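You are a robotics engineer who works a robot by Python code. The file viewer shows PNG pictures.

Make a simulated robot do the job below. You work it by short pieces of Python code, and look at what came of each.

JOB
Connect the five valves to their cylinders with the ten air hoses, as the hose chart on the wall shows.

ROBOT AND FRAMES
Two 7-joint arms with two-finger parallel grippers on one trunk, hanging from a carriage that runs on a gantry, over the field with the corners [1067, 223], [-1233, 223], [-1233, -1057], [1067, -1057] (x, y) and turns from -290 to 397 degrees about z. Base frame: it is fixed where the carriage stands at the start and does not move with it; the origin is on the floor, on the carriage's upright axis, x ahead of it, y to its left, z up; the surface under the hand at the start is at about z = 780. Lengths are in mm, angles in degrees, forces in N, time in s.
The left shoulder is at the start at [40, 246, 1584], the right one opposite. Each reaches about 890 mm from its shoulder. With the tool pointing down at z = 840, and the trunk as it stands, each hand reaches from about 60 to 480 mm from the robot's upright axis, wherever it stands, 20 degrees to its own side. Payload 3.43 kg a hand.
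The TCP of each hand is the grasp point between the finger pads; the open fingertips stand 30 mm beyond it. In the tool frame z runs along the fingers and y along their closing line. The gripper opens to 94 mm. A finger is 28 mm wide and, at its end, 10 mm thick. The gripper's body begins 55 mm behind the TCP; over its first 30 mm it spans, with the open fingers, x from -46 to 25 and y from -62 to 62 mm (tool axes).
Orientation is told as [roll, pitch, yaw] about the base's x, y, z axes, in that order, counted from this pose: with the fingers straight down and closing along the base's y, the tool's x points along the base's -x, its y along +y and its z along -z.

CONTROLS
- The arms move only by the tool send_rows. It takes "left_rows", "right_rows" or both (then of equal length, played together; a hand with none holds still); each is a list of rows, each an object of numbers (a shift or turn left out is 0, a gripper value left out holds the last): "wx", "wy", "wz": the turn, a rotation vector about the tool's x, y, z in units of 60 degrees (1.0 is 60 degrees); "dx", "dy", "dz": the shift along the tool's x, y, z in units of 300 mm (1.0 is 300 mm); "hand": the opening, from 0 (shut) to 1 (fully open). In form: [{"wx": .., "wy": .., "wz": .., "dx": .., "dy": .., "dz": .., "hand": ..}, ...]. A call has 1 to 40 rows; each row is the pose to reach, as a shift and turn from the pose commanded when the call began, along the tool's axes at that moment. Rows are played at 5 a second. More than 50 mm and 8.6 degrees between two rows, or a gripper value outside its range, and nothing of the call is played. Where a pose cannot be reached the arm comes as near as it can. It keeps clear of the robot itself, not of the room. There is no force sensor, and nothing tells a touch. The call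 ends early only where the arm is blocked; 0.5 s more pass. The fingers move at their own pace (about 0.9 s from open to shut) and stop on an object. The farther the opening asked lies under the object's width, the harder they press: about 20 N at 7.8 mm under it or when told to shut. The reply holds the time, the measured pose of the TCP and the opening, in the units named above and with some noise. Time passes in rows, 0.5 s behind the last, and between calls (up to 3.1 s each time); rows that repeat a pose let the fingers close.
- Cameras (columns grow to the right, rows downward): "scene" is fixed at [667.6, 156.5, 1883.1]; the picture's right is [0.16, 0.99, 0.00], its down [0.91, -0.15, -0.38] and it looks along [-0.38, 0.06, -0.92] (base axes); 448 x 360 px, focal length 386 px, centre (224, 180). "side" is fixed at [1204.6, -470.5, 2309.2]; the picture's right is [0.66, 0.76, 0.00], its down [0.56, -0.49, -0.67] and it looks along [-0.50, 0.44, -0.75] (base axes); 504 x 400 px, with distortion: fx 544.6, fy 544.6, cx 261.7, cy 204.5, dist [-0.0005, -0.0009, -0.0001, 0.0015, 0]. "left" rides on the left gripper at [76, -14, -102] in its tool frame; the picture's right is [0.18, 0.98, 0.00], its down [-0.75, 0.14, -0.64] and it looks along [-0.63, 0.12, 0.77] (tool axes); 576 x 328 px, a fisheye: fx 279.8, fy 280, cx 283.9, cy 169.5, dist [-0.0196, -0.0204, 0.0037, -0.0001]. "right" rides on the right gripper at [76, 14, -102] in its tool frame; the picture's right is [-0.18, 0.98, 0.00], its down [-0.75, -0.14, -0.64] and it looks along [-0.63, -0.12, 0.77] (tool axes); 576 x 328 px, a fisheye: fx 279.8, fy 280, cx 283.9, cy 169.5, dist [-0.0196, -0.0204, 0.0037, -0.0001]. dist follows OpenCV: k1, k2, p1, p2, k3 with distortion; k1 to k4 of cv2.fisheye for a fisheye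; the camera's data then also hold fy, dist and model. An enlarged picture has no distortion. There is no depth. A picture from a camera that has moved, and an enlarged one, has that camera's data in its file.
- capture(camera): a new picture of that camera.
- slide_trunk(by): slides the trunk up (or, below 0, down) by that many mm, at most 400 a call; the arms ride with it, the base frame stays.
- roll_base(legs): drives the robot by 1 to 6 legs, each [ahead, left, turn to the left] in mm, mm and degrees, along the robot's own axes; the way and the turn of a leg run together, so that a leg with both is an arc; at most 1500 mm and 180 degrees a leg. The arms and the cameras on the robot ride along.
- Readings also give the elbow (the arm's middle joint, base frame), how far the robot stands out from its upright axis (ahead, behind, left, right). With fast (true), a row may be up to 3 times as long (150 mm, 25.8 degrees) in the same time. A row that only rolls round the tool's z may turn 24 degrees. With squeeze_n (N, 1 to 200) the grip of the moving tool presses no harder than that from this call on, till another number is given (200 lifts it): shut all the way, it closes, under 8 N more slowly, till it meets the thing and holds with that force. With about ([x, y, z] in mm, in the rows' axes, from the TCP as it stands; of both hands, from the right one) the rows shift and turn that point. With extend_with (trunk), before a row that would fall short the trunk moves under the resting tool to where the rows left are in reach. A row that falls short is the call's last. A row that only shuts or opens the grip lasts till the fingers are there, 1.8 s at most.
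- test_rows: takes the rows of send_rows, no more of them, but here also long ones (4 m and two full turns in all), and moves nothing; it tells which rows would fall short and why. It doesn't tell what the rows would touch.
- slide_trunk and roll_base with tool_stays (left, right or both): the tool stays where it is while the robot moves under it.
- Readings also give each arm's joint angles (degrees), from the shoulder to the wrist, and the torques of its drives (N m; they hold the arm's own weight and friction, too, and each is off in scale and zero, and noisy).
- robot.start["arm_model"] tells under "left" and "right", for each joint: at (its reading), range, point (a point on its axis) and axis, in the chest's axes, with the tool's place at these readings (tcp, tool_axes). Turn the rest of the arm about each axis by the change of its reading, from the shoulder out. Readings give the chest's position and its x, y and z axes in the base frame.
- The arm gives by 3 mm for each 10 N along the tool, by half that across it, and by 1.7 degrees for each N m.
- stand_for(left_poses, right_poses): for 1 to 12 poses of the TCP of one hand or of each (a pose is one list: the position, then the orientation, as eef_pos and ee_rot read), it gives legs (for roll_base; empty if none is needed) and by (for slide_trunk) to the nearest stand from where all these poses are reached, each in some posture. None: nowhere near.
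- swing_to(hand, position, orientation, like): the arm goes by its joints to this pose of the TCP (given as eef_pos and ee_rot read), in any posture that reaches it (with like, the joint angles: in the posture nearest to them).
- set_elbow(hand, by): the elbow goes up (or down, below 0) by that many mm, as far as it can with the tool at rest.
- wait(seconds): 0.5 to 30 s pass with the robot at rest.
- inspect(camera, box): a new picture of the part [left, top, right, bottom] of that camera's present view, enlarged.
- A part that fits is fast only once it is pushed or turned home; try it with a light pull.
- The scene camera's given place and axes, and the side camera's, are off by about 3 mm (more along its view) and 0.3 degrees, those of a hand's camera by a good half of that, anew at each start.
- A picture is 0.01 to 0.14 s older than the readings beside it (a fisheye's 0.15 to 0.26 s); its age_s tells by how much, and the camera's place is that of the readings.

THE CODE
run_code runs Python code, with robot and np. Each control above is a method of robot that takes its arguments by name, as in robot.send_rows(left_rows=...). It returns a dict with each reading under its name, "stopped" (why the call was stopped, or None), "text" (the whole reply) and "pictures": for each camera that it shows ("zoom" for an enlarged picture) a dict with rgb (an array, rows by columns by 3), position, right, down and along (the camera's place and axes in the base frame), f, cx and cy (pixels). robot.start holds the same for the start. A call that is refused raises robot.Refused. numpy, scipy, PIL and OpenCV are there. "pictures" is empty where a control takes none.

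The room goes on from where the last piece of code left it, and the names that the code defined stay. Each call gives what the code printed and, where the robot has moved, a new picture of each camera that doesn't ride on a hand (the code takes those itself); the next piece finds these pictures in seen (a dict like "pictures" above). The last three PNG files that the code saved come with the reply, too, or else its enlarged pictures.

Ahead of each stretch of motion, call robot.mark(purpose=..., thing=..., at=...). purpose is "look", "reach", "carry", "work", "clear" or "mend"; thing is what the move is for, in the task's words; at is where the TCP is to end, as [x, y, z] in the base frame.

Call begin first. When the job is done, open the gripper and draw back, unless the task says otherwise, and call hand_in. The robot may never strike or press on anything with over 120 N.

Request:
begin()

```text
The code runs in /workdir/runs/start0.
clock: 0.0
left_eef_pos: [242.9, 307.5, 1110.0]
left_ee_rot: [0.0, 0.0, 0.0]
left_width: 94.2
left_joint angles: [-31.2, -2.6, 8.4, 129.5, 14.6, -98.5, -22.9]
left_joint torques: [0.02, 0.15, 1.4, 9.79, -0.01, -0.17, 0.0]
left_elbow: [-107.4, 234.8, 1277.9]
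right_eef_pos: [389.5, 42.3, 1134.6]
right_ee_rot: [0.0, 0.1, 0.0]
right_width: 93.9
right_joint angles: [9.0, -6.8, -39.7, 94.2, 2.1, -105.4, 38.1]
right_joint torques: [10.62, -8.38, 0.6, 9.05, 0.01, 0.01, -0.04]
right_elbow: [115.2, -183.8, 1258.2]
trunk travel left (down, up): [-737.0, 44.0]
robot x, y, heading: [3.0, 1.8, 0.2]
stands out: [444.0, 177.0, 369.0, 310.0]
chest position: [0.2, 0.0, 1584.0]
chest axes: [[1.0, 0.0, 0.0], [0.0, 1.0, 0.0], [0.0, 0.0, 1.0]]
at 0 s; pictures: scene, side
```

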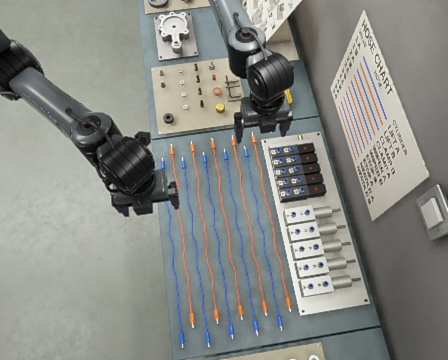

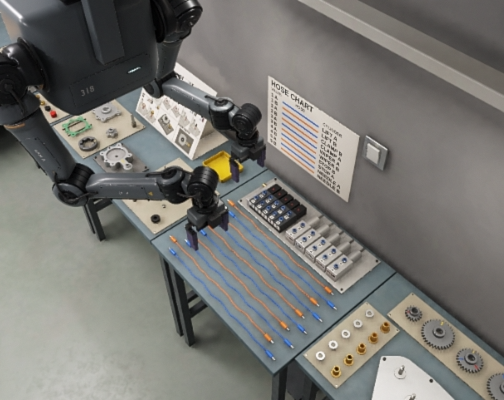

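```python
from PIL import Image
import cv2, json
def save(p,name,scale=1):
    im=Image.fromarray(p['rgb'] if isinstance(p,dict) else p)
    if scale!=1: im=im.resize((int(im.width*scale),int(im.height*scale)),Image.LANCZOS)
    im.save(name)
print(robot.start.keys())
print({k:v for k,v in robot.start.items() if k not in('pictures','text')})
r=robot.inspect(camera='side',box=[255,70,365,205]); print(r.keys(), r['text']); z=r['pictures']['zoom']; print({k:(v if k!='rgb' else v.shape) for k,v in z.items()}); save(z,'a.png')
r=robot.inspect(camera='scene',box=[255,125,375,325]); z2=r['pictures']['zoom']; save(z2,'b.png')
r=robot.inspect(camera='scene',box=[320,0,440,230]); z3=r['pictures']['zoom']; save(z3,'c.png')
```

```text
dict_keys(['stopped', 'text', 'clock', 'left_eef_pos', 'left_ee_rot', 'left_width', 'left_joint angles', 'left_joint torques', 'left_elbow', 'right_eef_pos', 'right_ee_rot', 'right_width', 'right_joint angles', 'right_joint torques', 'right_elbow', 'trunk travel left (down, up)', 'robot x, y, heading', 'stands out', 'chest position', 'chest axes', 'pictures', 'arm_model'])
{'stopped': None, 'clock': 0.0, 'left_eef_pos': [242.9, 307.5, 1110.0], 'left_ee_rot': [0.0, 0.0, 0.0], 'left_width': 94.2, 'left_joint angles': [-31.2, -2.6, 8.4, 129.5, 14.6, -98.5, -22.9], 'left_joint torques': [0.02, 0.15, 1.4, 9.79, -0.01, -0.17, 0.0], 'left_elbow': [-107.4, 234.8, 1277.9], 'right_eef_pos': [389.5, 42.3, 1134.6], 'right_ee_rot': [0.0, 0.1, 0.0], 'right_width': 93.9, 'right_joint angles': [9.0, -6.8, -39.7, 94.2, 2.1, -105.4, 38.1], 'right_joint torques': [10.62, -8.38, 0.6, 9.05, 0.01, 0.01, -0.04], 'right_elbow': [115.2, -183.8, 1258.2], 'trunk travel left (down, up)': [-737.0, 44.0], 'robot x, y, heading': [3.0, 1.8, 0.2], 'stands out': [444.0, 177.0, 369.0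, 310.0], 'chest position': [0.2, 0.0, 1584.0], 'chest axes': [[1.0, 0.0, 0.0], [0.0, 1.0, 0.0], [0.0, 0.0, 1.0]], 'arm_model': {'left': {'at': [-31.24, -2.6, 8.37, 129.5, 14.56, -98.5, -22.91], 'range': [[-66.0, 170.0], [-23.0, 147.0], [-147.0, 147.0], [2.0, 144.0], [-84.0, 84.0], [-115.0, 115.0], [-172.0, 172.0]], 'point': [[40.0, 173.2, 0.0], [40.0, 246.2, 0.0], [-12.7, 241.6, -86.8], [-109.2, 235.4, -305.6], [172.4, 277.1, -296.0], [243.6, 307.2, -284.5], [243.6, 307.2, -339.5]], 'axis': [[0.0, -1.0, 0.0], [0.855, 0.0, -0.5186], [0.5181, 0.0453, 0.8541], [0.1477, -0.9883, -0.0372], [-0.1361, -0.0575, 0.989], [0.3893, -0.9211, 0.0], [-0.0001, 0.0, 1.0]], 'slides': [False, False, False, False, False, False, False], 'tcp': [243.6, 307.2, -474.5], 'tool_axes': [[-1.0, 0.0, -0.0001], [0.0, 1.0, 0.0], [0.0001, 0.0, -1.0]]}, 'right': {'at': [8.96, -6.79, -39.67, 94.17, 2.07, -105.39, 38.15], 'range': [[-66.0, 170.0], [-23.0, 147.0], [-147.0, 147.0], [2.0, 144.0], [-84.0, 84.0], [-115.0, 115.0], [-172.0, 172.0]], 'point': [[40.0, -173.2, 0.0], [40.0, -246.2, 0.0], [55.7, -234.2, -99.7], [115.8, -186.3, -326.2], [330.5, -4.7, -281.3], [389.8, 41.9, -260.5], [389.8, 41.9, -315.5]], 'axis': [[0.0, -1.0, 0.0], [-0.9878, 0.0, -0.1558], [0.1547, 0.1182, -0.9809], [0.6447, -0.7644, 0.0095], [0.2088, 0.164, -0.9641], [0.6177, -0.7864, 0.0], [0.0001, 0.0001, -1.0]], 'slides': [False, False, False, False, False, False, False], 'tcp': [389.8, 41.9, -450.5], 'tool_axes': [[-1.0, 0.0, -0.0001], [0.0, 1.0, 0.0001], [0.0001, 0.0001, -1.0]]}}}
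dict_keys(['stopped', 'text', '2.93 times; it has an f, cx and cy of its own', 'pictures']) 2.93 times; it has an f, cx and cy of its own
{'position': array([1204.6, -470.5, 2309.2]), 'right': array([0.6556, 0.7551, 0.    ]), 'down': array([ 0.5626, -0.4885, -0.6669]), 'along': array([-0.5036,  0.4372, -0.7451]), 'f': 1595.7, 'cx': 110.5, 'cy': 394.0, 'age_s': 0.033, 'rgb': (396, 504, 3)}
at 0 s; pictures: a.png, b.png, c.png
```

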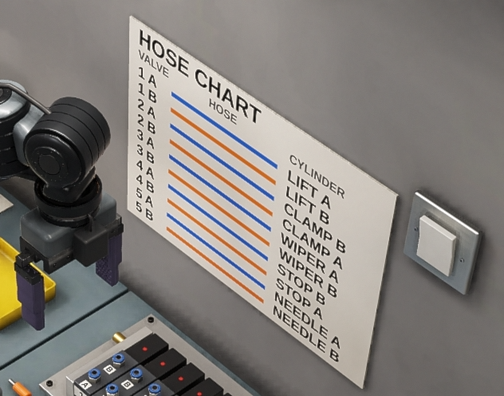

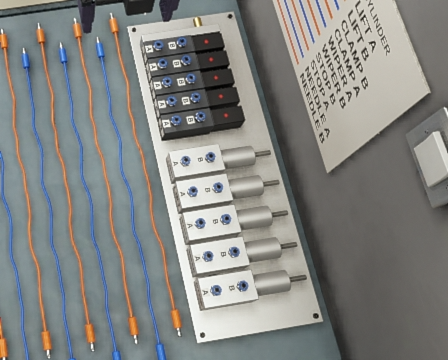

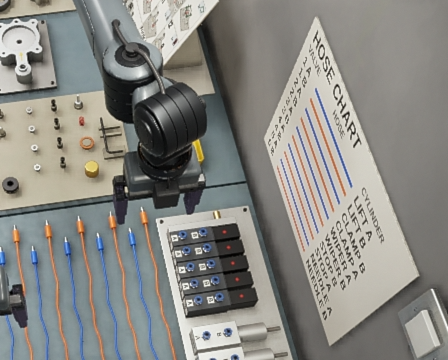

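```python
r=robot.inspect(camera='side',box=[262,74,358,204]); z=r['pictures']['zoom']; save(z,'a.png',2)
r=robot.inspect(camera='side',box=[240,175,324,242]); z2=r['pictures']['zoom']; save(z2,'b.png',2)
r=robot.inspect(camera='side',box=[278,215,372,290]); z3=r['pictures']['zoom']; save(z3,'c.png',2)
```

```text
at 0 s; pictures: a.png, b.png, c.png
```

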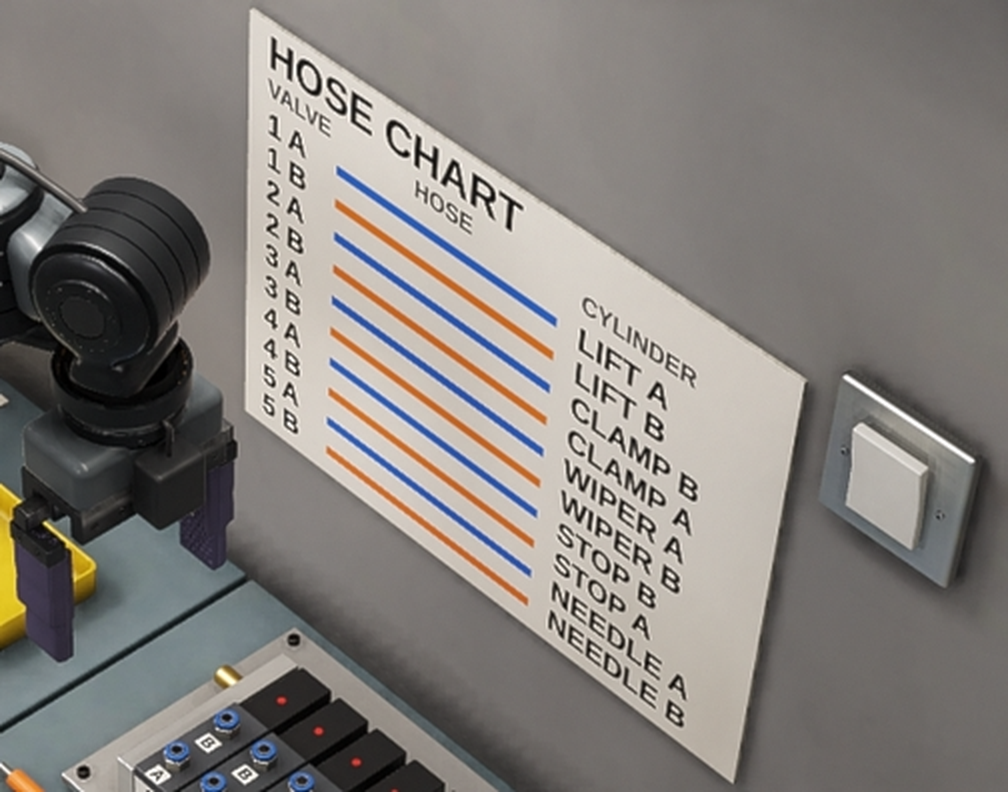

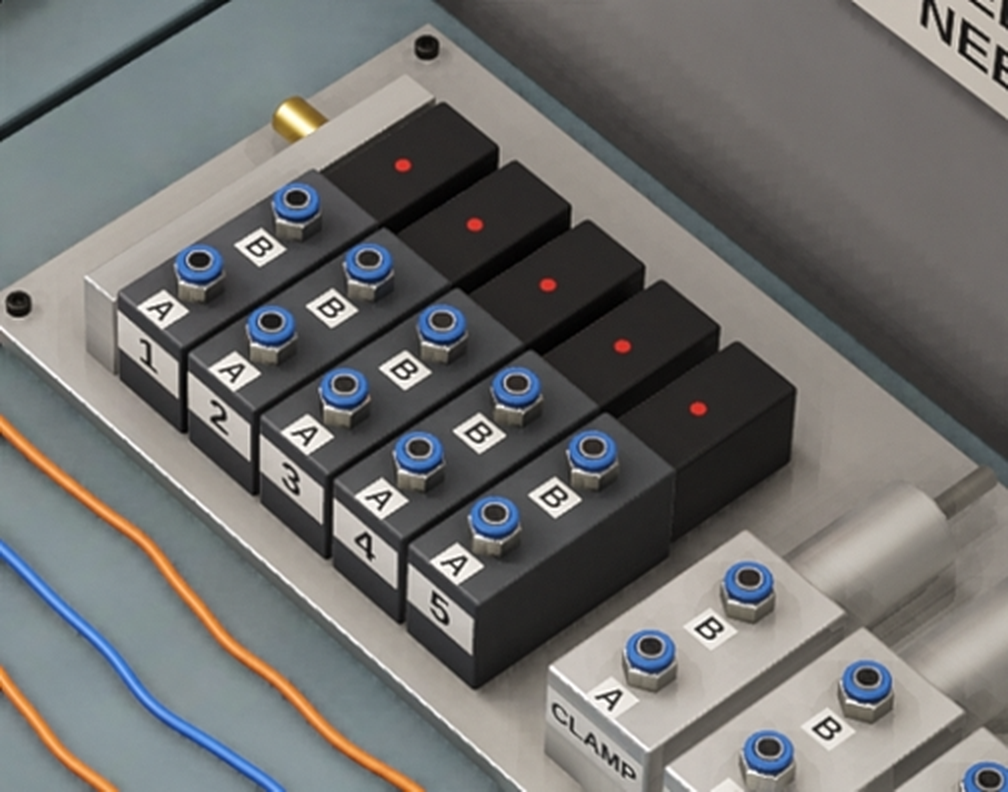

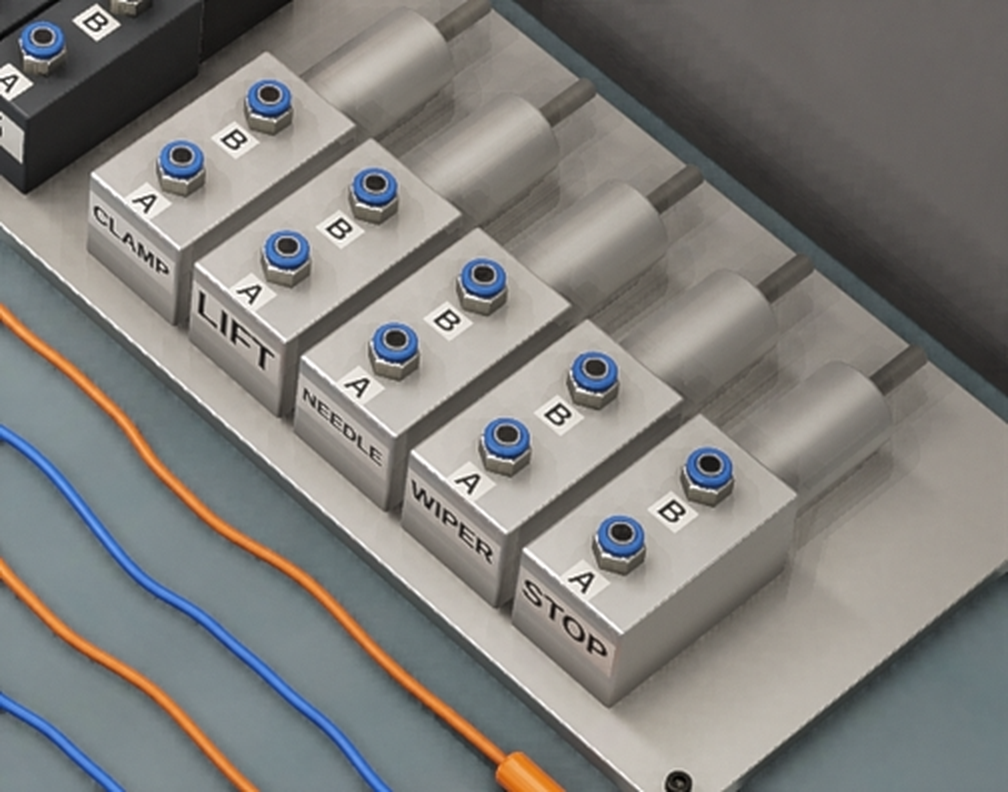

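```python
r=robot.inspect(camera='side',box=[255,275,345,365]); z=r['pictures']['zoom']; save(z,'a.png',2)
r=robot.inspect(camera='scene',box=[170,285,300,360]); z2=r['pictures']['zoom']; save(z2,'b.png',2)
r=robot.inspect(camera='scene',box=[155,120,275,200]); z3=r['pictures']['zoom']; save(z3,'c.png',2)
```

```text
at 0 s; pictures: a.png, b.png, c.png
```

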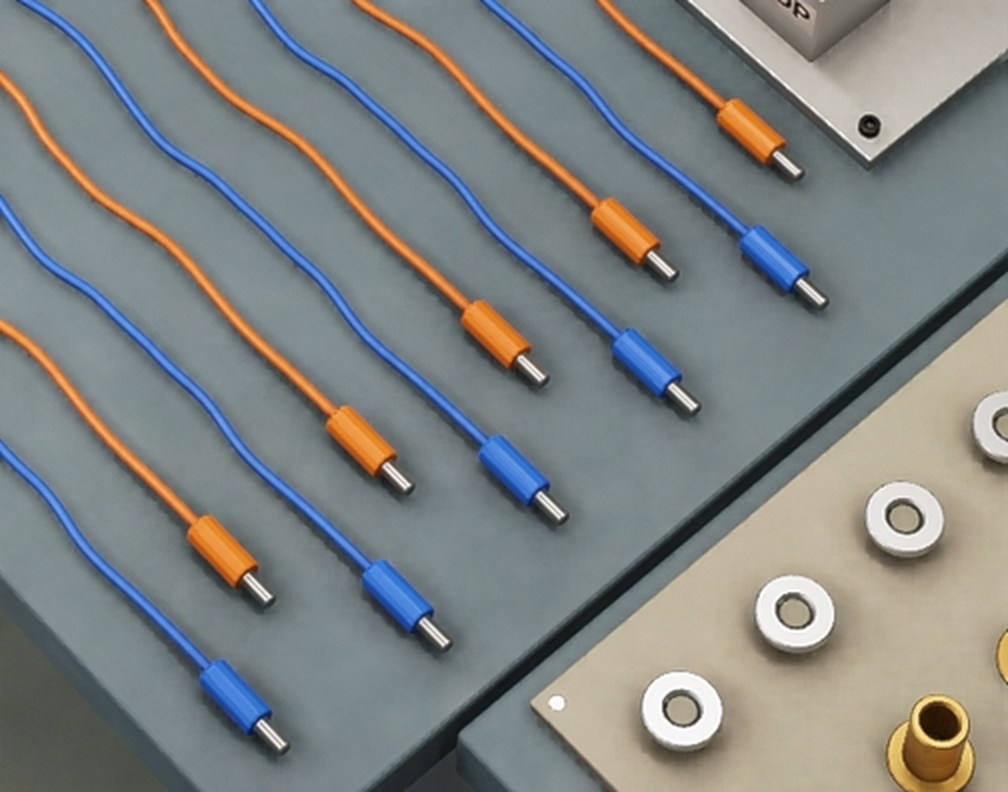

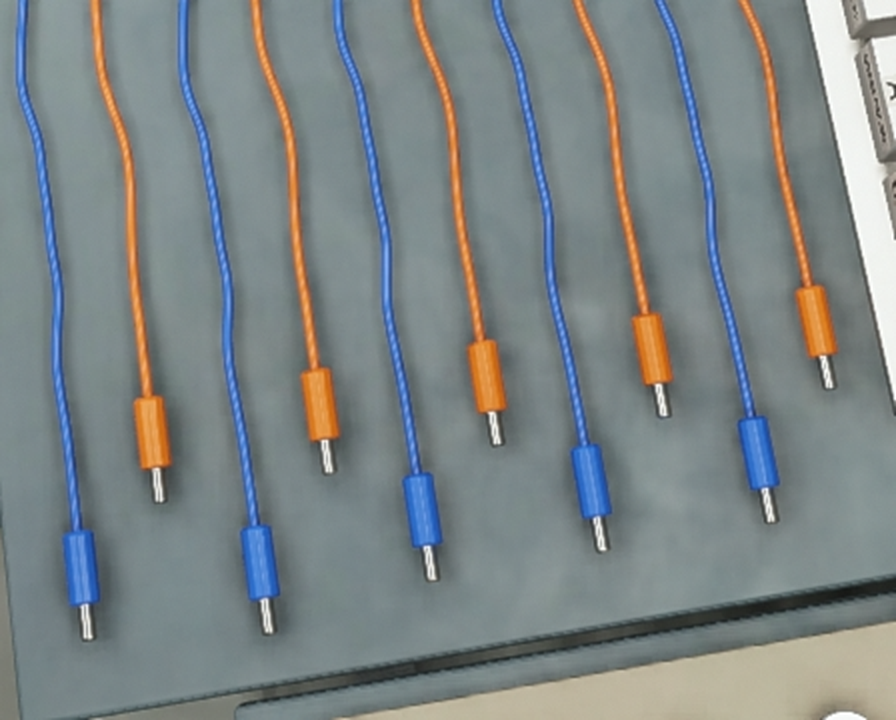

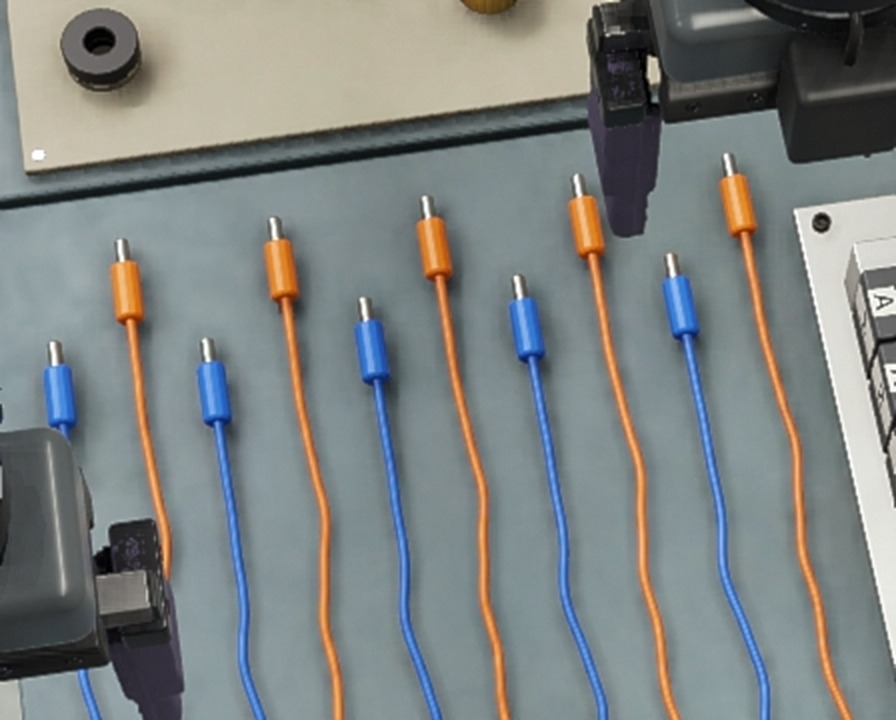

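```python
from scipy.spatial.transform import Rotation as Rot
from scipy import ndimage as ndi
from scipy.optimize import least_squares
np.set_printoptions(precision=2,suppress=True,linewidth=160)
def camR(p):
    R=np.array([p['right'],p['down'],p['along']],float).T
    U,_,Vt=np.linalg.svd(R); return U@Vt
def ray(p,u,v):
    if p.get('model','').startswith('fish'):
        K=np.array([[p['f'],0,p['cx']],[0,p.get('fy',p['f']),p['cy']],[0,0,1.]])
        xd=(u-p['cx'])/p['f']; yd=(v-p['cy'])/p.get('fy',p['f']); td=np.hypot(xd,yd); k=p['dist']; t=td
        for _ in range(20): t=td/(1+k[0]*t**2+k[1]*t**4+k[2]*t**6+k[3]*t**8)
        d=np.array([xd/td*np.sin(t),yd/td*np.sin(t),np.cos(t)]) if td>1e-9 else np.array([0,0,1.])
    elif 'dist' in p:
        K=np.array([[p['f'],0,p['cx']],[0,p.get('fy',p['f']),p['cy']],[0,0,1.]])
        q=cv2.undistortPoints(np.array([[[u,v]]],float),K,np.array(p['dist'],float))[0,0]; d=np.array([q[0],q[1],1])
    else:
        d=np.array([(u-p['cx'])/p['f'],(v-p['cy'])/p.get('fy',p['f']),1])
    d=camR(p)@d; return np.array(p['position'],float),d/np.linalg.norm(d)
def proj(p,X):
    c=camR(p).T@(np.array(X,float)-p['position'])
    if p.get('model','').startswith('fish'):
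        r=np.hypot(c[0],c[1]); t=np.arctan2(r,c[2]); k=p['dist']; td=t*(1+k[0]*t**2+k[1]*t**4+k[2]*t**6+k[3]*t**8)
        return np.array([p['cx']+p['f']*td*c[0]/r,p['cy']+p.get('fy',p['f'])*td*c[1]/r])
    return np.array([p['cx']+p['f']*c[0]/c[2],p['cy']+p.get('fy',p['f'])*c[1]/c[2]])
def onz(p,u,v,z):
    o,d=ray(p,u,v); return o+d*(z-o[2])/d[2]
def tri(rays):
    A=np.zeros((3,3));b=np.zeros(3)
    for o,d in rays:
        M=np.eye(3)-np.outer(d,d);A+=M;b+=M@o
    X=np.linalg.solve(A,b); return X,[np.linalg.norm(np.cross(X-o,d)) for o,d in rays]
def zoom(cam,box): return robot.inspect(camera=cam,box=[int(b) for b in box])['pictures']['zoom']
def hsv(p): return cv2.cvtColor(np.ascontiguousarray(p['rgb']),cv2.COLOR_RGB2HSV).astype(int)
def bluemask(p):
    h=hsv(p); return (h[...,0]>98)&(h[...,0]<122)&(h[...,1]>110)&(h[...,2]>70)
def orangemask(p):
    h=hsv(p); return (h[...,0]>5)&(h[...,0]<22)&(h[...,1]>120)&(h[...,2]>90)
for k,p in robot.start['pictures'].items(): print(k,{a:b for a,b in p.items() if a!='rgb'})
S1=zoom('side',[240,175,324,242]); S2=zoom('side',[282,215,366,282])
C1=zoom('scene',[255,135,330,195]); C2=zoom('scene',[265,185,340,245]); C3=zoom('scene',[275,238,350,298])
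save(C1,'a.png',2);save(C2,'b.png',2);save(C3,'c.png',2)
def holes(p):
    m=bluemask(p); m=ndi.binary_closing(m,iterations=1); f=ndi.binary_fill_holes(m)&~m
    lab,n=ndi.label(f); out=[]
    for i in range(1,n+1):
        mm=lab==i
        if mm.sum()>12:
            g=p['rgb'].astype(float).mean(2)
            y,x=ndi.center_of_mass(mm); out.append((x,y,mm.sum()))
    return out
for p in (S1,S2,C1,C2,C3):
    print(p['f'])
    for x,y,a in holes(p): print('  ',round(x,1),round(y,1),a,onz(p,x,y,840))
```

```text
scene {'position': array([ 667.6,  156.5, 1883.1]), 'right': array([0.16, 0.99, 0.  ]), 'down': array([ 0.91, -0.15, -0.38]), 'along': array([-0.38,  0.06, -0.92]), 'f': 385.7, 'cx': 224.0, 'cy': 180.0, 'age_s': 0.026}
right {'position': array([ 313.7,   57.1, 1237.1]), 'right': array([0.18, 0.98, 0.  ]), 'down': array([ 0.75, -0.14,  0.64]), 'along': array([ 0.63, -0.12, -0.77]), 'f': 279.8, 'cx': 283.9, 'cy': 169.5, 'fy': 280.0, 'dist': array([-0.02, -0.02,  0.  , -0.  ]), 'model': 'fisheye', 'age_s': 0.165}
left {'position': array([ 167.3,  292.9, 1213.2]), 'right': array([-0.18,  0.98,  0.  ]), 'down': array([0.75, 0.14, 0.64]), 'along': array([ 0.63,  0.12, -0.77]), 'f': 279.8, 'cx': 283.9, 'cy': 169.5, 'fy': 280.0, 'dist': array([-0.02, -0.02,  0.  , -0.  ]), 'model': 'fisheye', 'age_s': 0.189}
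side {'position': array([1204.6, -470.5, 2309.2]), 'right': array([0.66, 0.76, 0.  ]), 'down': array([ 0.56, -0.49, -0.67]), 'along': array([-0.5 ,  0.44, -0.75]), 'f': 544.6, 'cx': 261.7, 'cy': 204.5, 'fy': 544.6, 'dist': array([-0., -0., -0.,  0.,  0.]), 'model': 'radial', 'age_s': 0.033}
3215.2
   147.7 98.9 126 [170.27 440.47 840.  ]
   183.9 129.1 127 [204.4  440.48 840.  ]
   99.2 129.8 126 [170.33 400.42 840.  ]
   135.2 160.4 133 [204.34 400.47 840.  ]
   220.6 160.0 129 [238.5  440.38 840.  ]
   171.9 192.0 138 [238.56 400.35 840.  ]
   258.0 191.2 137 [272.59 440.44 840.  ]
   209.3 223.7 136 [272.59 400.47 840.  ]
   295.9 223.2 139 [306.69 440.32 840.  ]
   247.1 256.3 139 [306.78 400.3  840.  ]
   374.0 288.7 150 [374.91 440.23 840.  ]
   324.8 323.0 156 [374.85 400.16 840.  ]
   433.1 338.5 153 [425.02 440.09 840.  ]
   384.1 373.7 157 [425.08 400.12 840.  ]
3215.2
   126.1 52.5 149 [374.75 440.29 840.  ]
   77.0 86.8 156 [374.72 400.23 840.  ]
   185.2 102.4 152 [424.95 440.07 840.  ]
   136.2 137.6 154 [425.02 400.17 840.  ]
   246.2 153.3 156 [475.05 440.16 840.  ]
   196.9 189.5 159 [475.09 400.14 840.  ]
   308.7 205.7 159 [525.19 440.13 840.  ]
   259.2 242.9 164 [525.15 400.07 840.  ]
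   372.9 259.6 165 [575.32 440.06 840.  ]
   323.5 298.0 176 [575.41 399.95 840.  ]
2304.1
   218.8 77.2 230 [171.56 443.5  840.  ]
   141.2 88.4 234 [171.55 403.31 840.  ]
   233.9 137.1 234 [205.63 443.4  840.  ]
   155.5 148.9 241 [205.77 403.2  840.  ]
   249.4 198.6 244 [239.82 443.38 840.  ]
   170.3 210.3 254 [239.82 403.24 840.  ]
   265.3 261.3 253 [273.91 443.34 840.  ]
   185.1 273.5 263 [274.  403.1 840. ]
   281.4 325.5 260 [308.04 443.22 840.  ]
   200.4 337.9 267 [308.11 403.06 840.  ]
2304.1
   221.6 26.8 263 [308.04 443.19 840.  ]
   140.6 39.2 270 [308.1  403.02 840.  ]
   255.1 159.6 275 [376.26 443.06 840.  ]
   172.3 172.7 291 [376.36 402.89 840.  ]
   280.7 261.4 292 [426.4  442.94 840.  ]
   196.6 274.8 307 [426.46 402.81 840.  ]
2304.1
   247.5 50.3 306 [476.61 442.8  840.  ]
   161.9 64.0 320 [476.61 402.69 840.  ]
   275.3 159.4 326 [526.73 442.82 840.  ]
   187.9 173.7 340 [526.74 402.58 840.  ]
   303.8 272.6 343 [576.88 442.71 840.  ]
   214.8 287.4 351 [576.85 402.43 840.  ]
at 0 s; pictures: a.png, b.png, c.png
```

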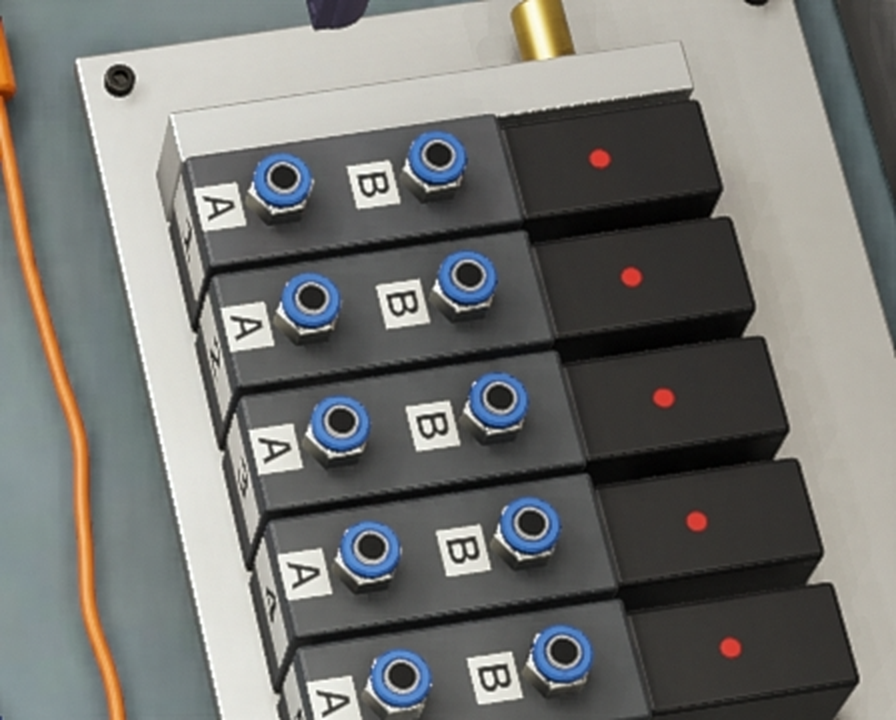

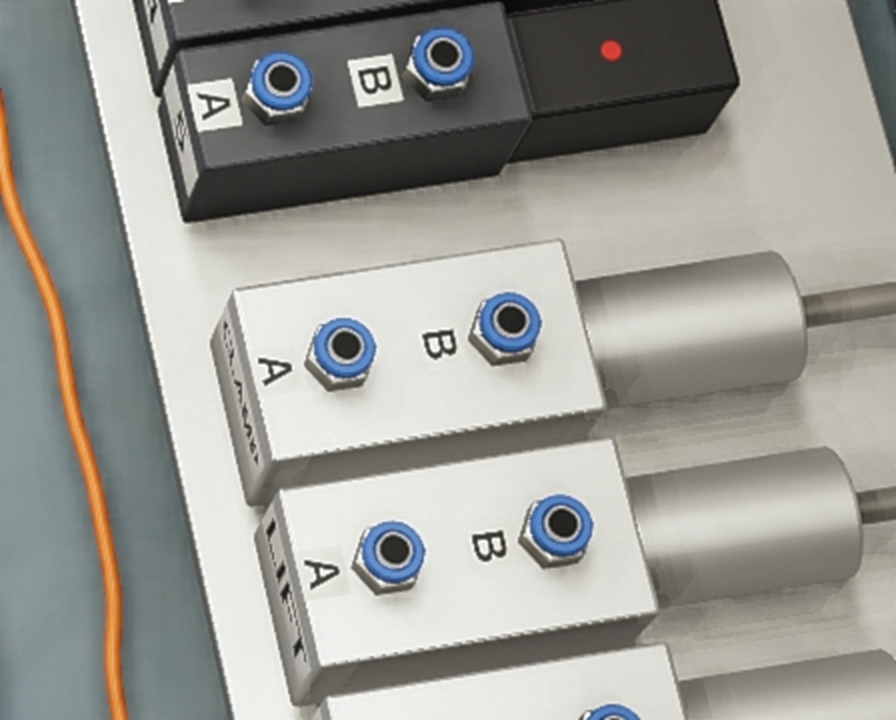

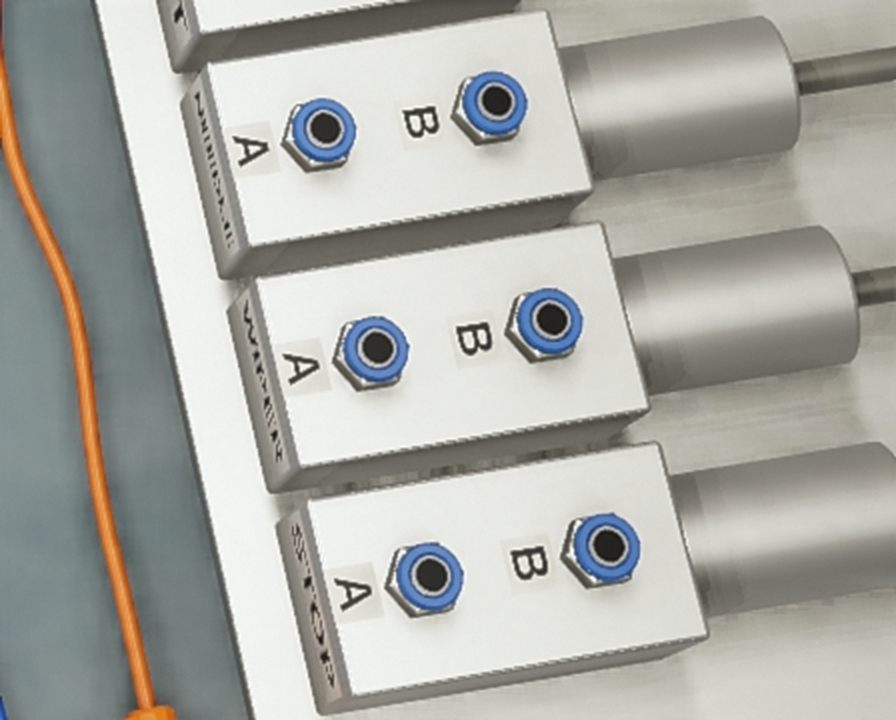

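```python
P1=zoom('scene',[225,290,300,350]); P2=zoom('scene',[172,300,247,360]); P3=zoom('scene',[205,125,280,185]); P4=zoom('scene',[150,132,225,192])
save(P1,'a.png',2)
L0=robot.capture(camera='left')['pictures']['left']; R0=robot.capture(camera='right')['pictures']['right']
save(L0,'b.png',2); save(R0,'c.png',2)
def sleeves(p,z,rad=4):
    out=[]
    for col,m in (('b',bluemask(p)),('o',orangemask(p))):
        m=ndi.binary_fill_holes(m)
        k=cv2.getStructuringElement(cv2.MORPH_ELLIPSE,(2*rad+1,2*rad+1))
        mo=cv2.morphologyEx(m.astype(np.uint8),cv2.MORPH_OPEN,k)
        lab,n=ndi.label(mo)
        for i in range(1,n+1):
            ys,xs=np.nonzero(lab==i)
            if len(ys)<100: continue
            if xs.min()==0 or ys.min()==0 or xs.max()==m.shape[1]-1 or ys.max()==m.shape[0]-1: continue
            W=np.array([onz(p,x,y,z)[:2] for x,y in zip(xs,ys)])
            c=W.mean(0); w,v=np.linalg.eigh(np.cov(W.T)); a=v[:,1]*np.sign(v[0,1])
            out.append((col,c,np.degrees(np.arctan2(a[1],a[0])),np.sqrt(12*w[::-1])))
    return sorted(out,key=lambda t:-t[1][1])
for p in (P1,P2,P3,P4):
    print('--')
    for s in sleeves(p,786,7): print(s)
```

```text
--
('o', array([603.55, 344.09]), np.float64(-0.15732837879379483), array([26.24, 11.88]))
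('b', array([647.58, 310.97]), np.float64(-0.00047545504758747867), array([26.16, 11.92]))
('o', array([603.49, 278.06]), np.float64(-0.5462440199438239), array([26.2 , 11.79]))
('b', array([647.56, 245.01]), np.float64(0.007556292412889293), array([26.07, 11.92]))
('o', array([603.31, 212.01]), np.float64(-0.5396981615043777), array([26.1 , 11.71]))
('b', array([647.47, 179.  ]), np.float64(0.8427160093795648), array([26.03, 11.9 ]))
--
('o', array([603.32, 211.99]), np.float64(0.36514400952025156), array([26.06, 11.74]))
('b', array([647.5 , 178.97]), np.float64(-0.25767001980293097), array([26.1 , 11.91]))
('o', array([603.18, 146.  ]), np.float64(0.4908970540755191), array([26.23, 11.78]))
('b', array([655.91, 114.59]), np.float64(0.7528202470793615), array([25.95, 11.93]))
('o', array([603.07,  80.01]), np.float64(-0.2454890393441152), array([26.08, 11.89]))
('b', array([647.2 ,  47.01]), np.float64(0.5640519717845424), array([26.19, 12.06]))
--
('b', array([150.25, 311.8 ]), np.float64(-31.904289175867017), array([12.01, 10.96]))
('b', array([149.64, 245.92]), np.float64(-24.192209393513938), array([13.13, 10.47]))
--
('b', array([141.36, 179.78]), np.float64(-0.5702787599306365), array([28.64, 11.8 ]))
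('o', array([ 97.03, 146.88]), np.float64(-0.6614716094132993), array([28.87, 11.64]))
('b', array([150.11, 111.69]), np.float64(0.29609608352648115), array([29.02, 11.63]))
('o', array([103.76,  81.08]), np.float64(-7.53930318157094), array([16.15, 11.03]))
('b', array([141.25,  47.85]), np.float64(1.035558804885367), array([28.44, 11.79]))
at 0 s; pictures: a.png, b.png, c.png
```

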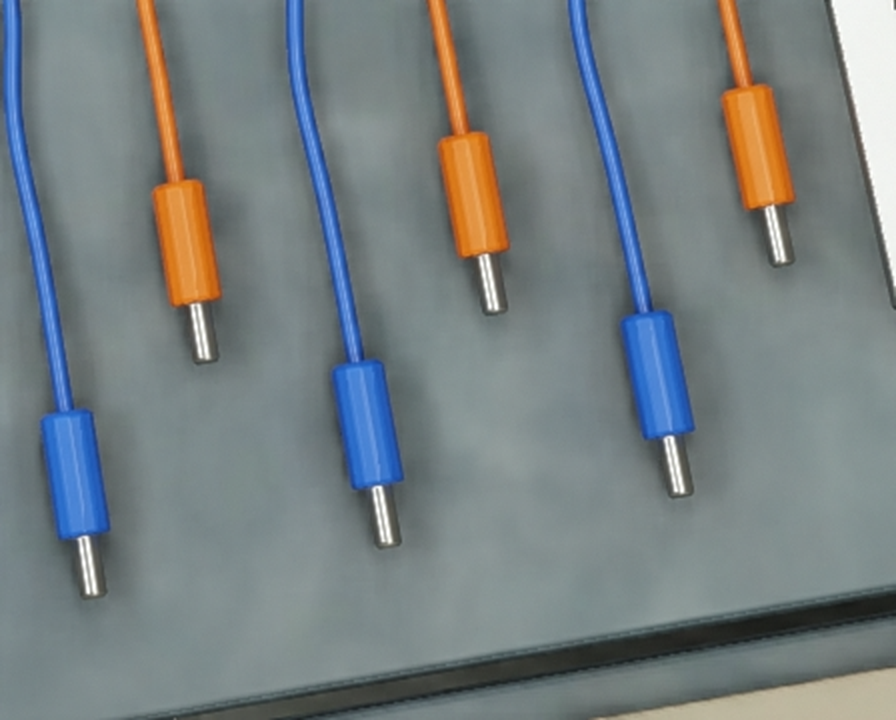

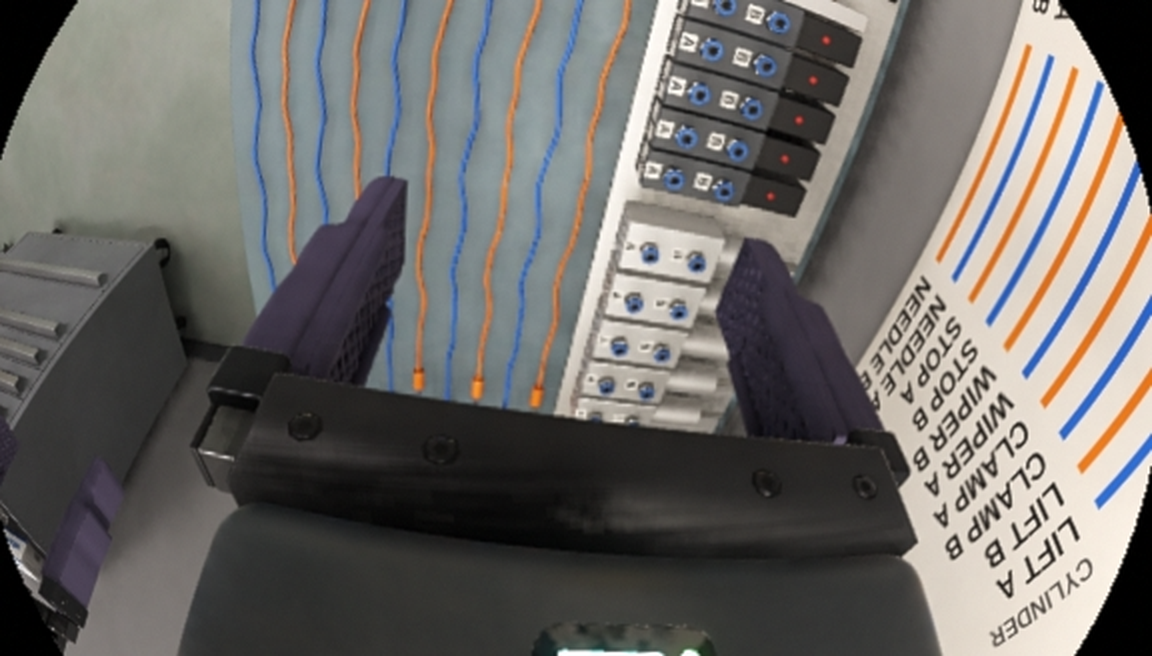

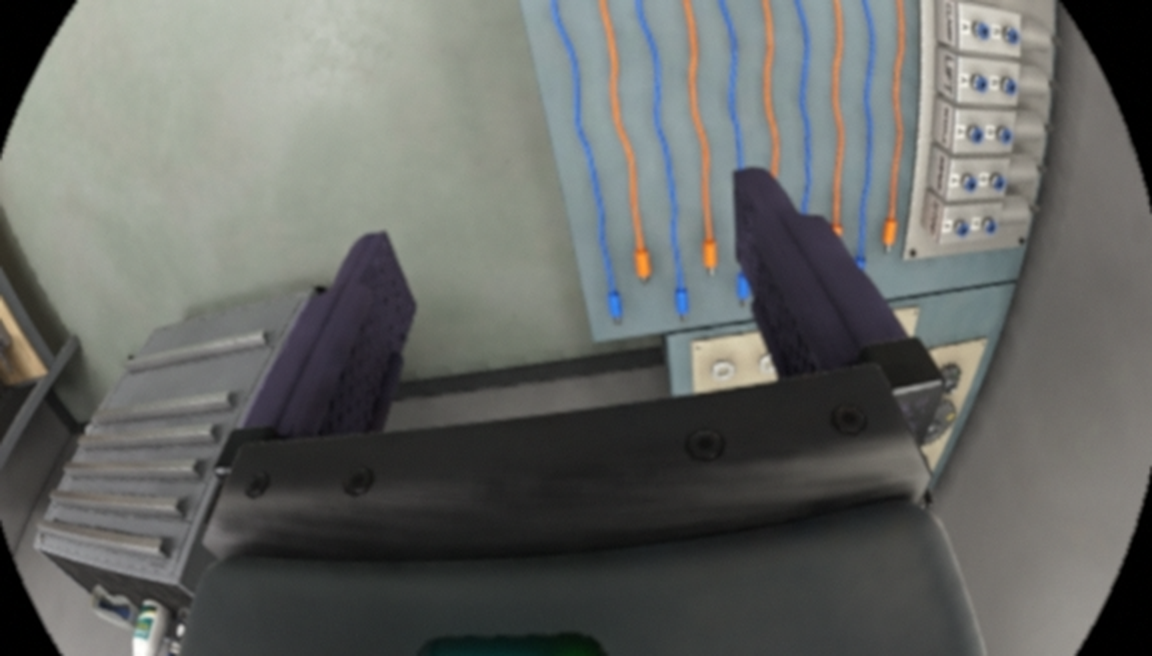

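```python
G1=zoom('side',[170,180,254,256]); G2=zoom('side',[208,115,292,190]); G3=zoom('scene',[100,150,190,225])
save(G1,'a.png',2); save(G2,'b.png',2); save(G3,'c.png',2)
```

```text
at 0 s; pictures: a.png, b.png, c.png
```

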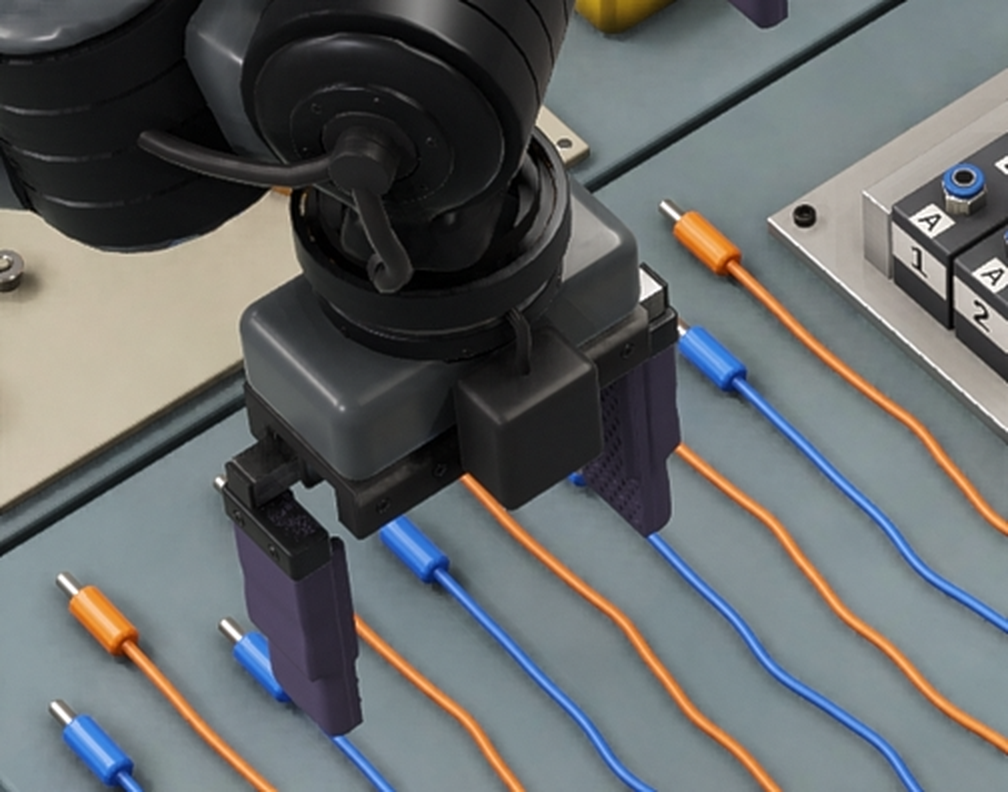

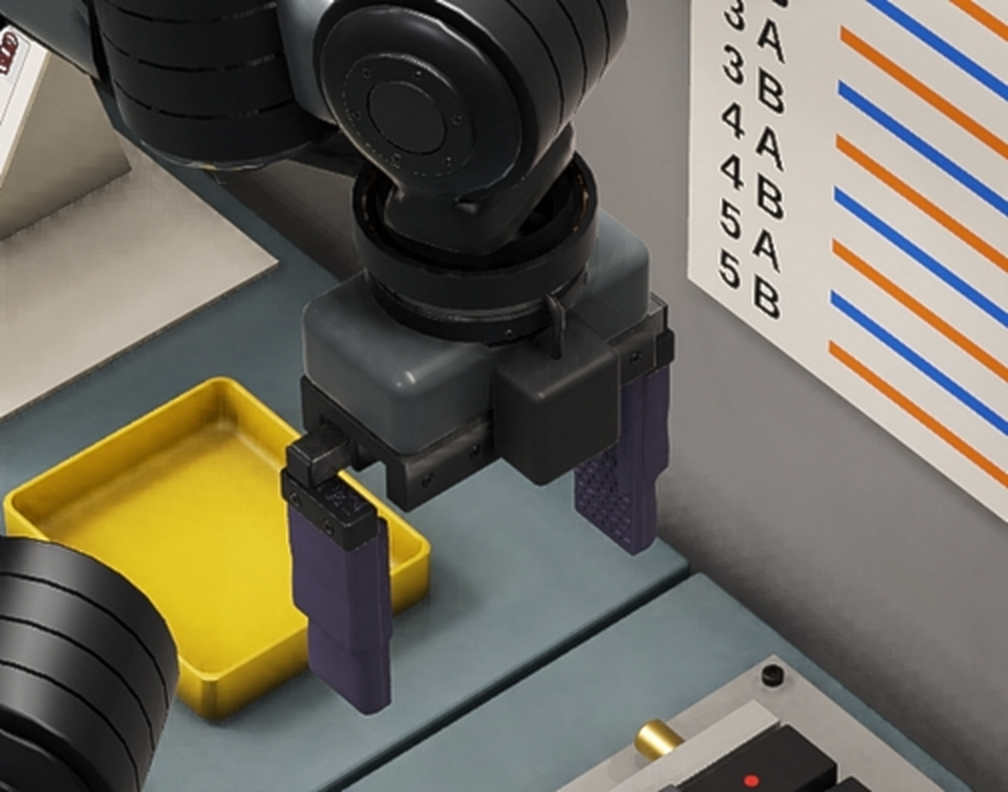

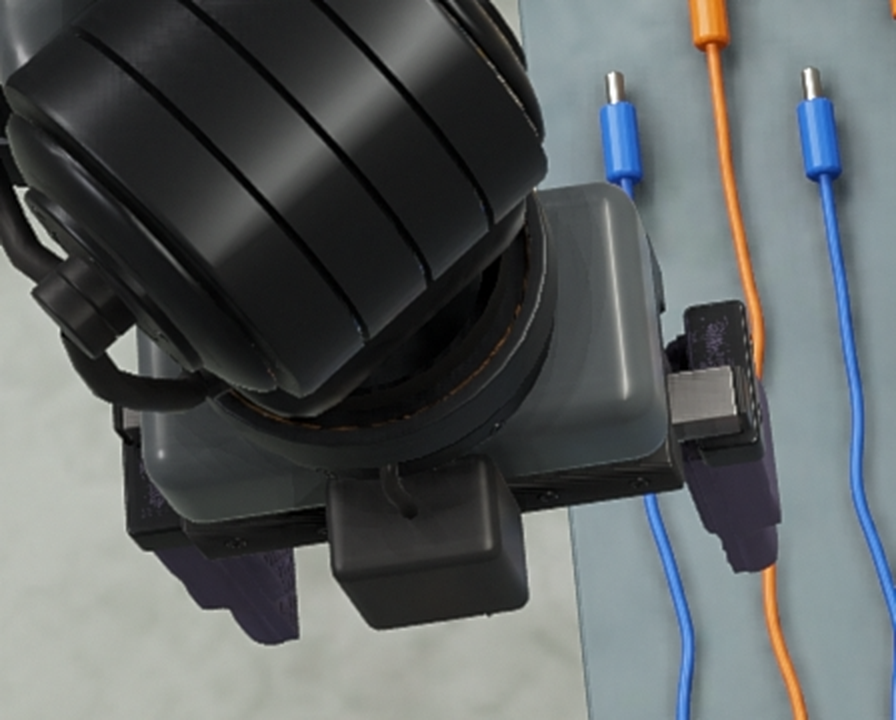

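```python
H1=zoom('left',[110,70,250,210]); H2=zoom('left',[320,95,460,235]); H3=zoom('right',[320,70,460,210])
save(H1,'a.png',2); save(H2,'b.png',2); save(H3,'c.png',2)
for p in (H1,H2,H3): print({a:b for a,b in p.items() if a!='rgb'})
print(L0['dist'].tolist(), L0['right'].tolist(), L0['position'].tolist())
```

```text
{'position': array([ 167.3,  292.9, 1213.2]), 'right': array([-0.18,  0.98,  0.  ]), 'down': array([0.75, 0.14, 0.64]), 'along': array([ 0.63,  0.12, -0.77]), 'f': 885.9, 'cx': 684.2, 'cy': 407.9, 'age_s': 0.189}
{'position': array([ 167.3,  292.9, 1213.2]), 'right': array([-0.18,  0.98,  0.  ]), 'down': array([0.75, 0.14, 0.64]), 'along': array([ 0.63,  0.12, -0.77]), 'f': 907.0, 'cx': -117.7, 'cy': 306.4, 'age_s': 0.189}
{'position': array([ 313.7,   57.1, 1237.1]), 'right': array([0.18, 0.98, 0.  ]), 'down': array([ 0.75, -0.14,  0.64]), 'along': array([ 0.63, -0.12, -0.77]), 'f': 877.4, 'cx': -114.3, 'cy': 407.3, 'age_s': 0.165}
[-0.0196, -0.0204, 0.0037, -0.0001] [-0.1839, 0.9829, 0.0009] [167.3, 292.9, 1213.2]
at 0 s; pictures: a.png, b.png, c.png
```

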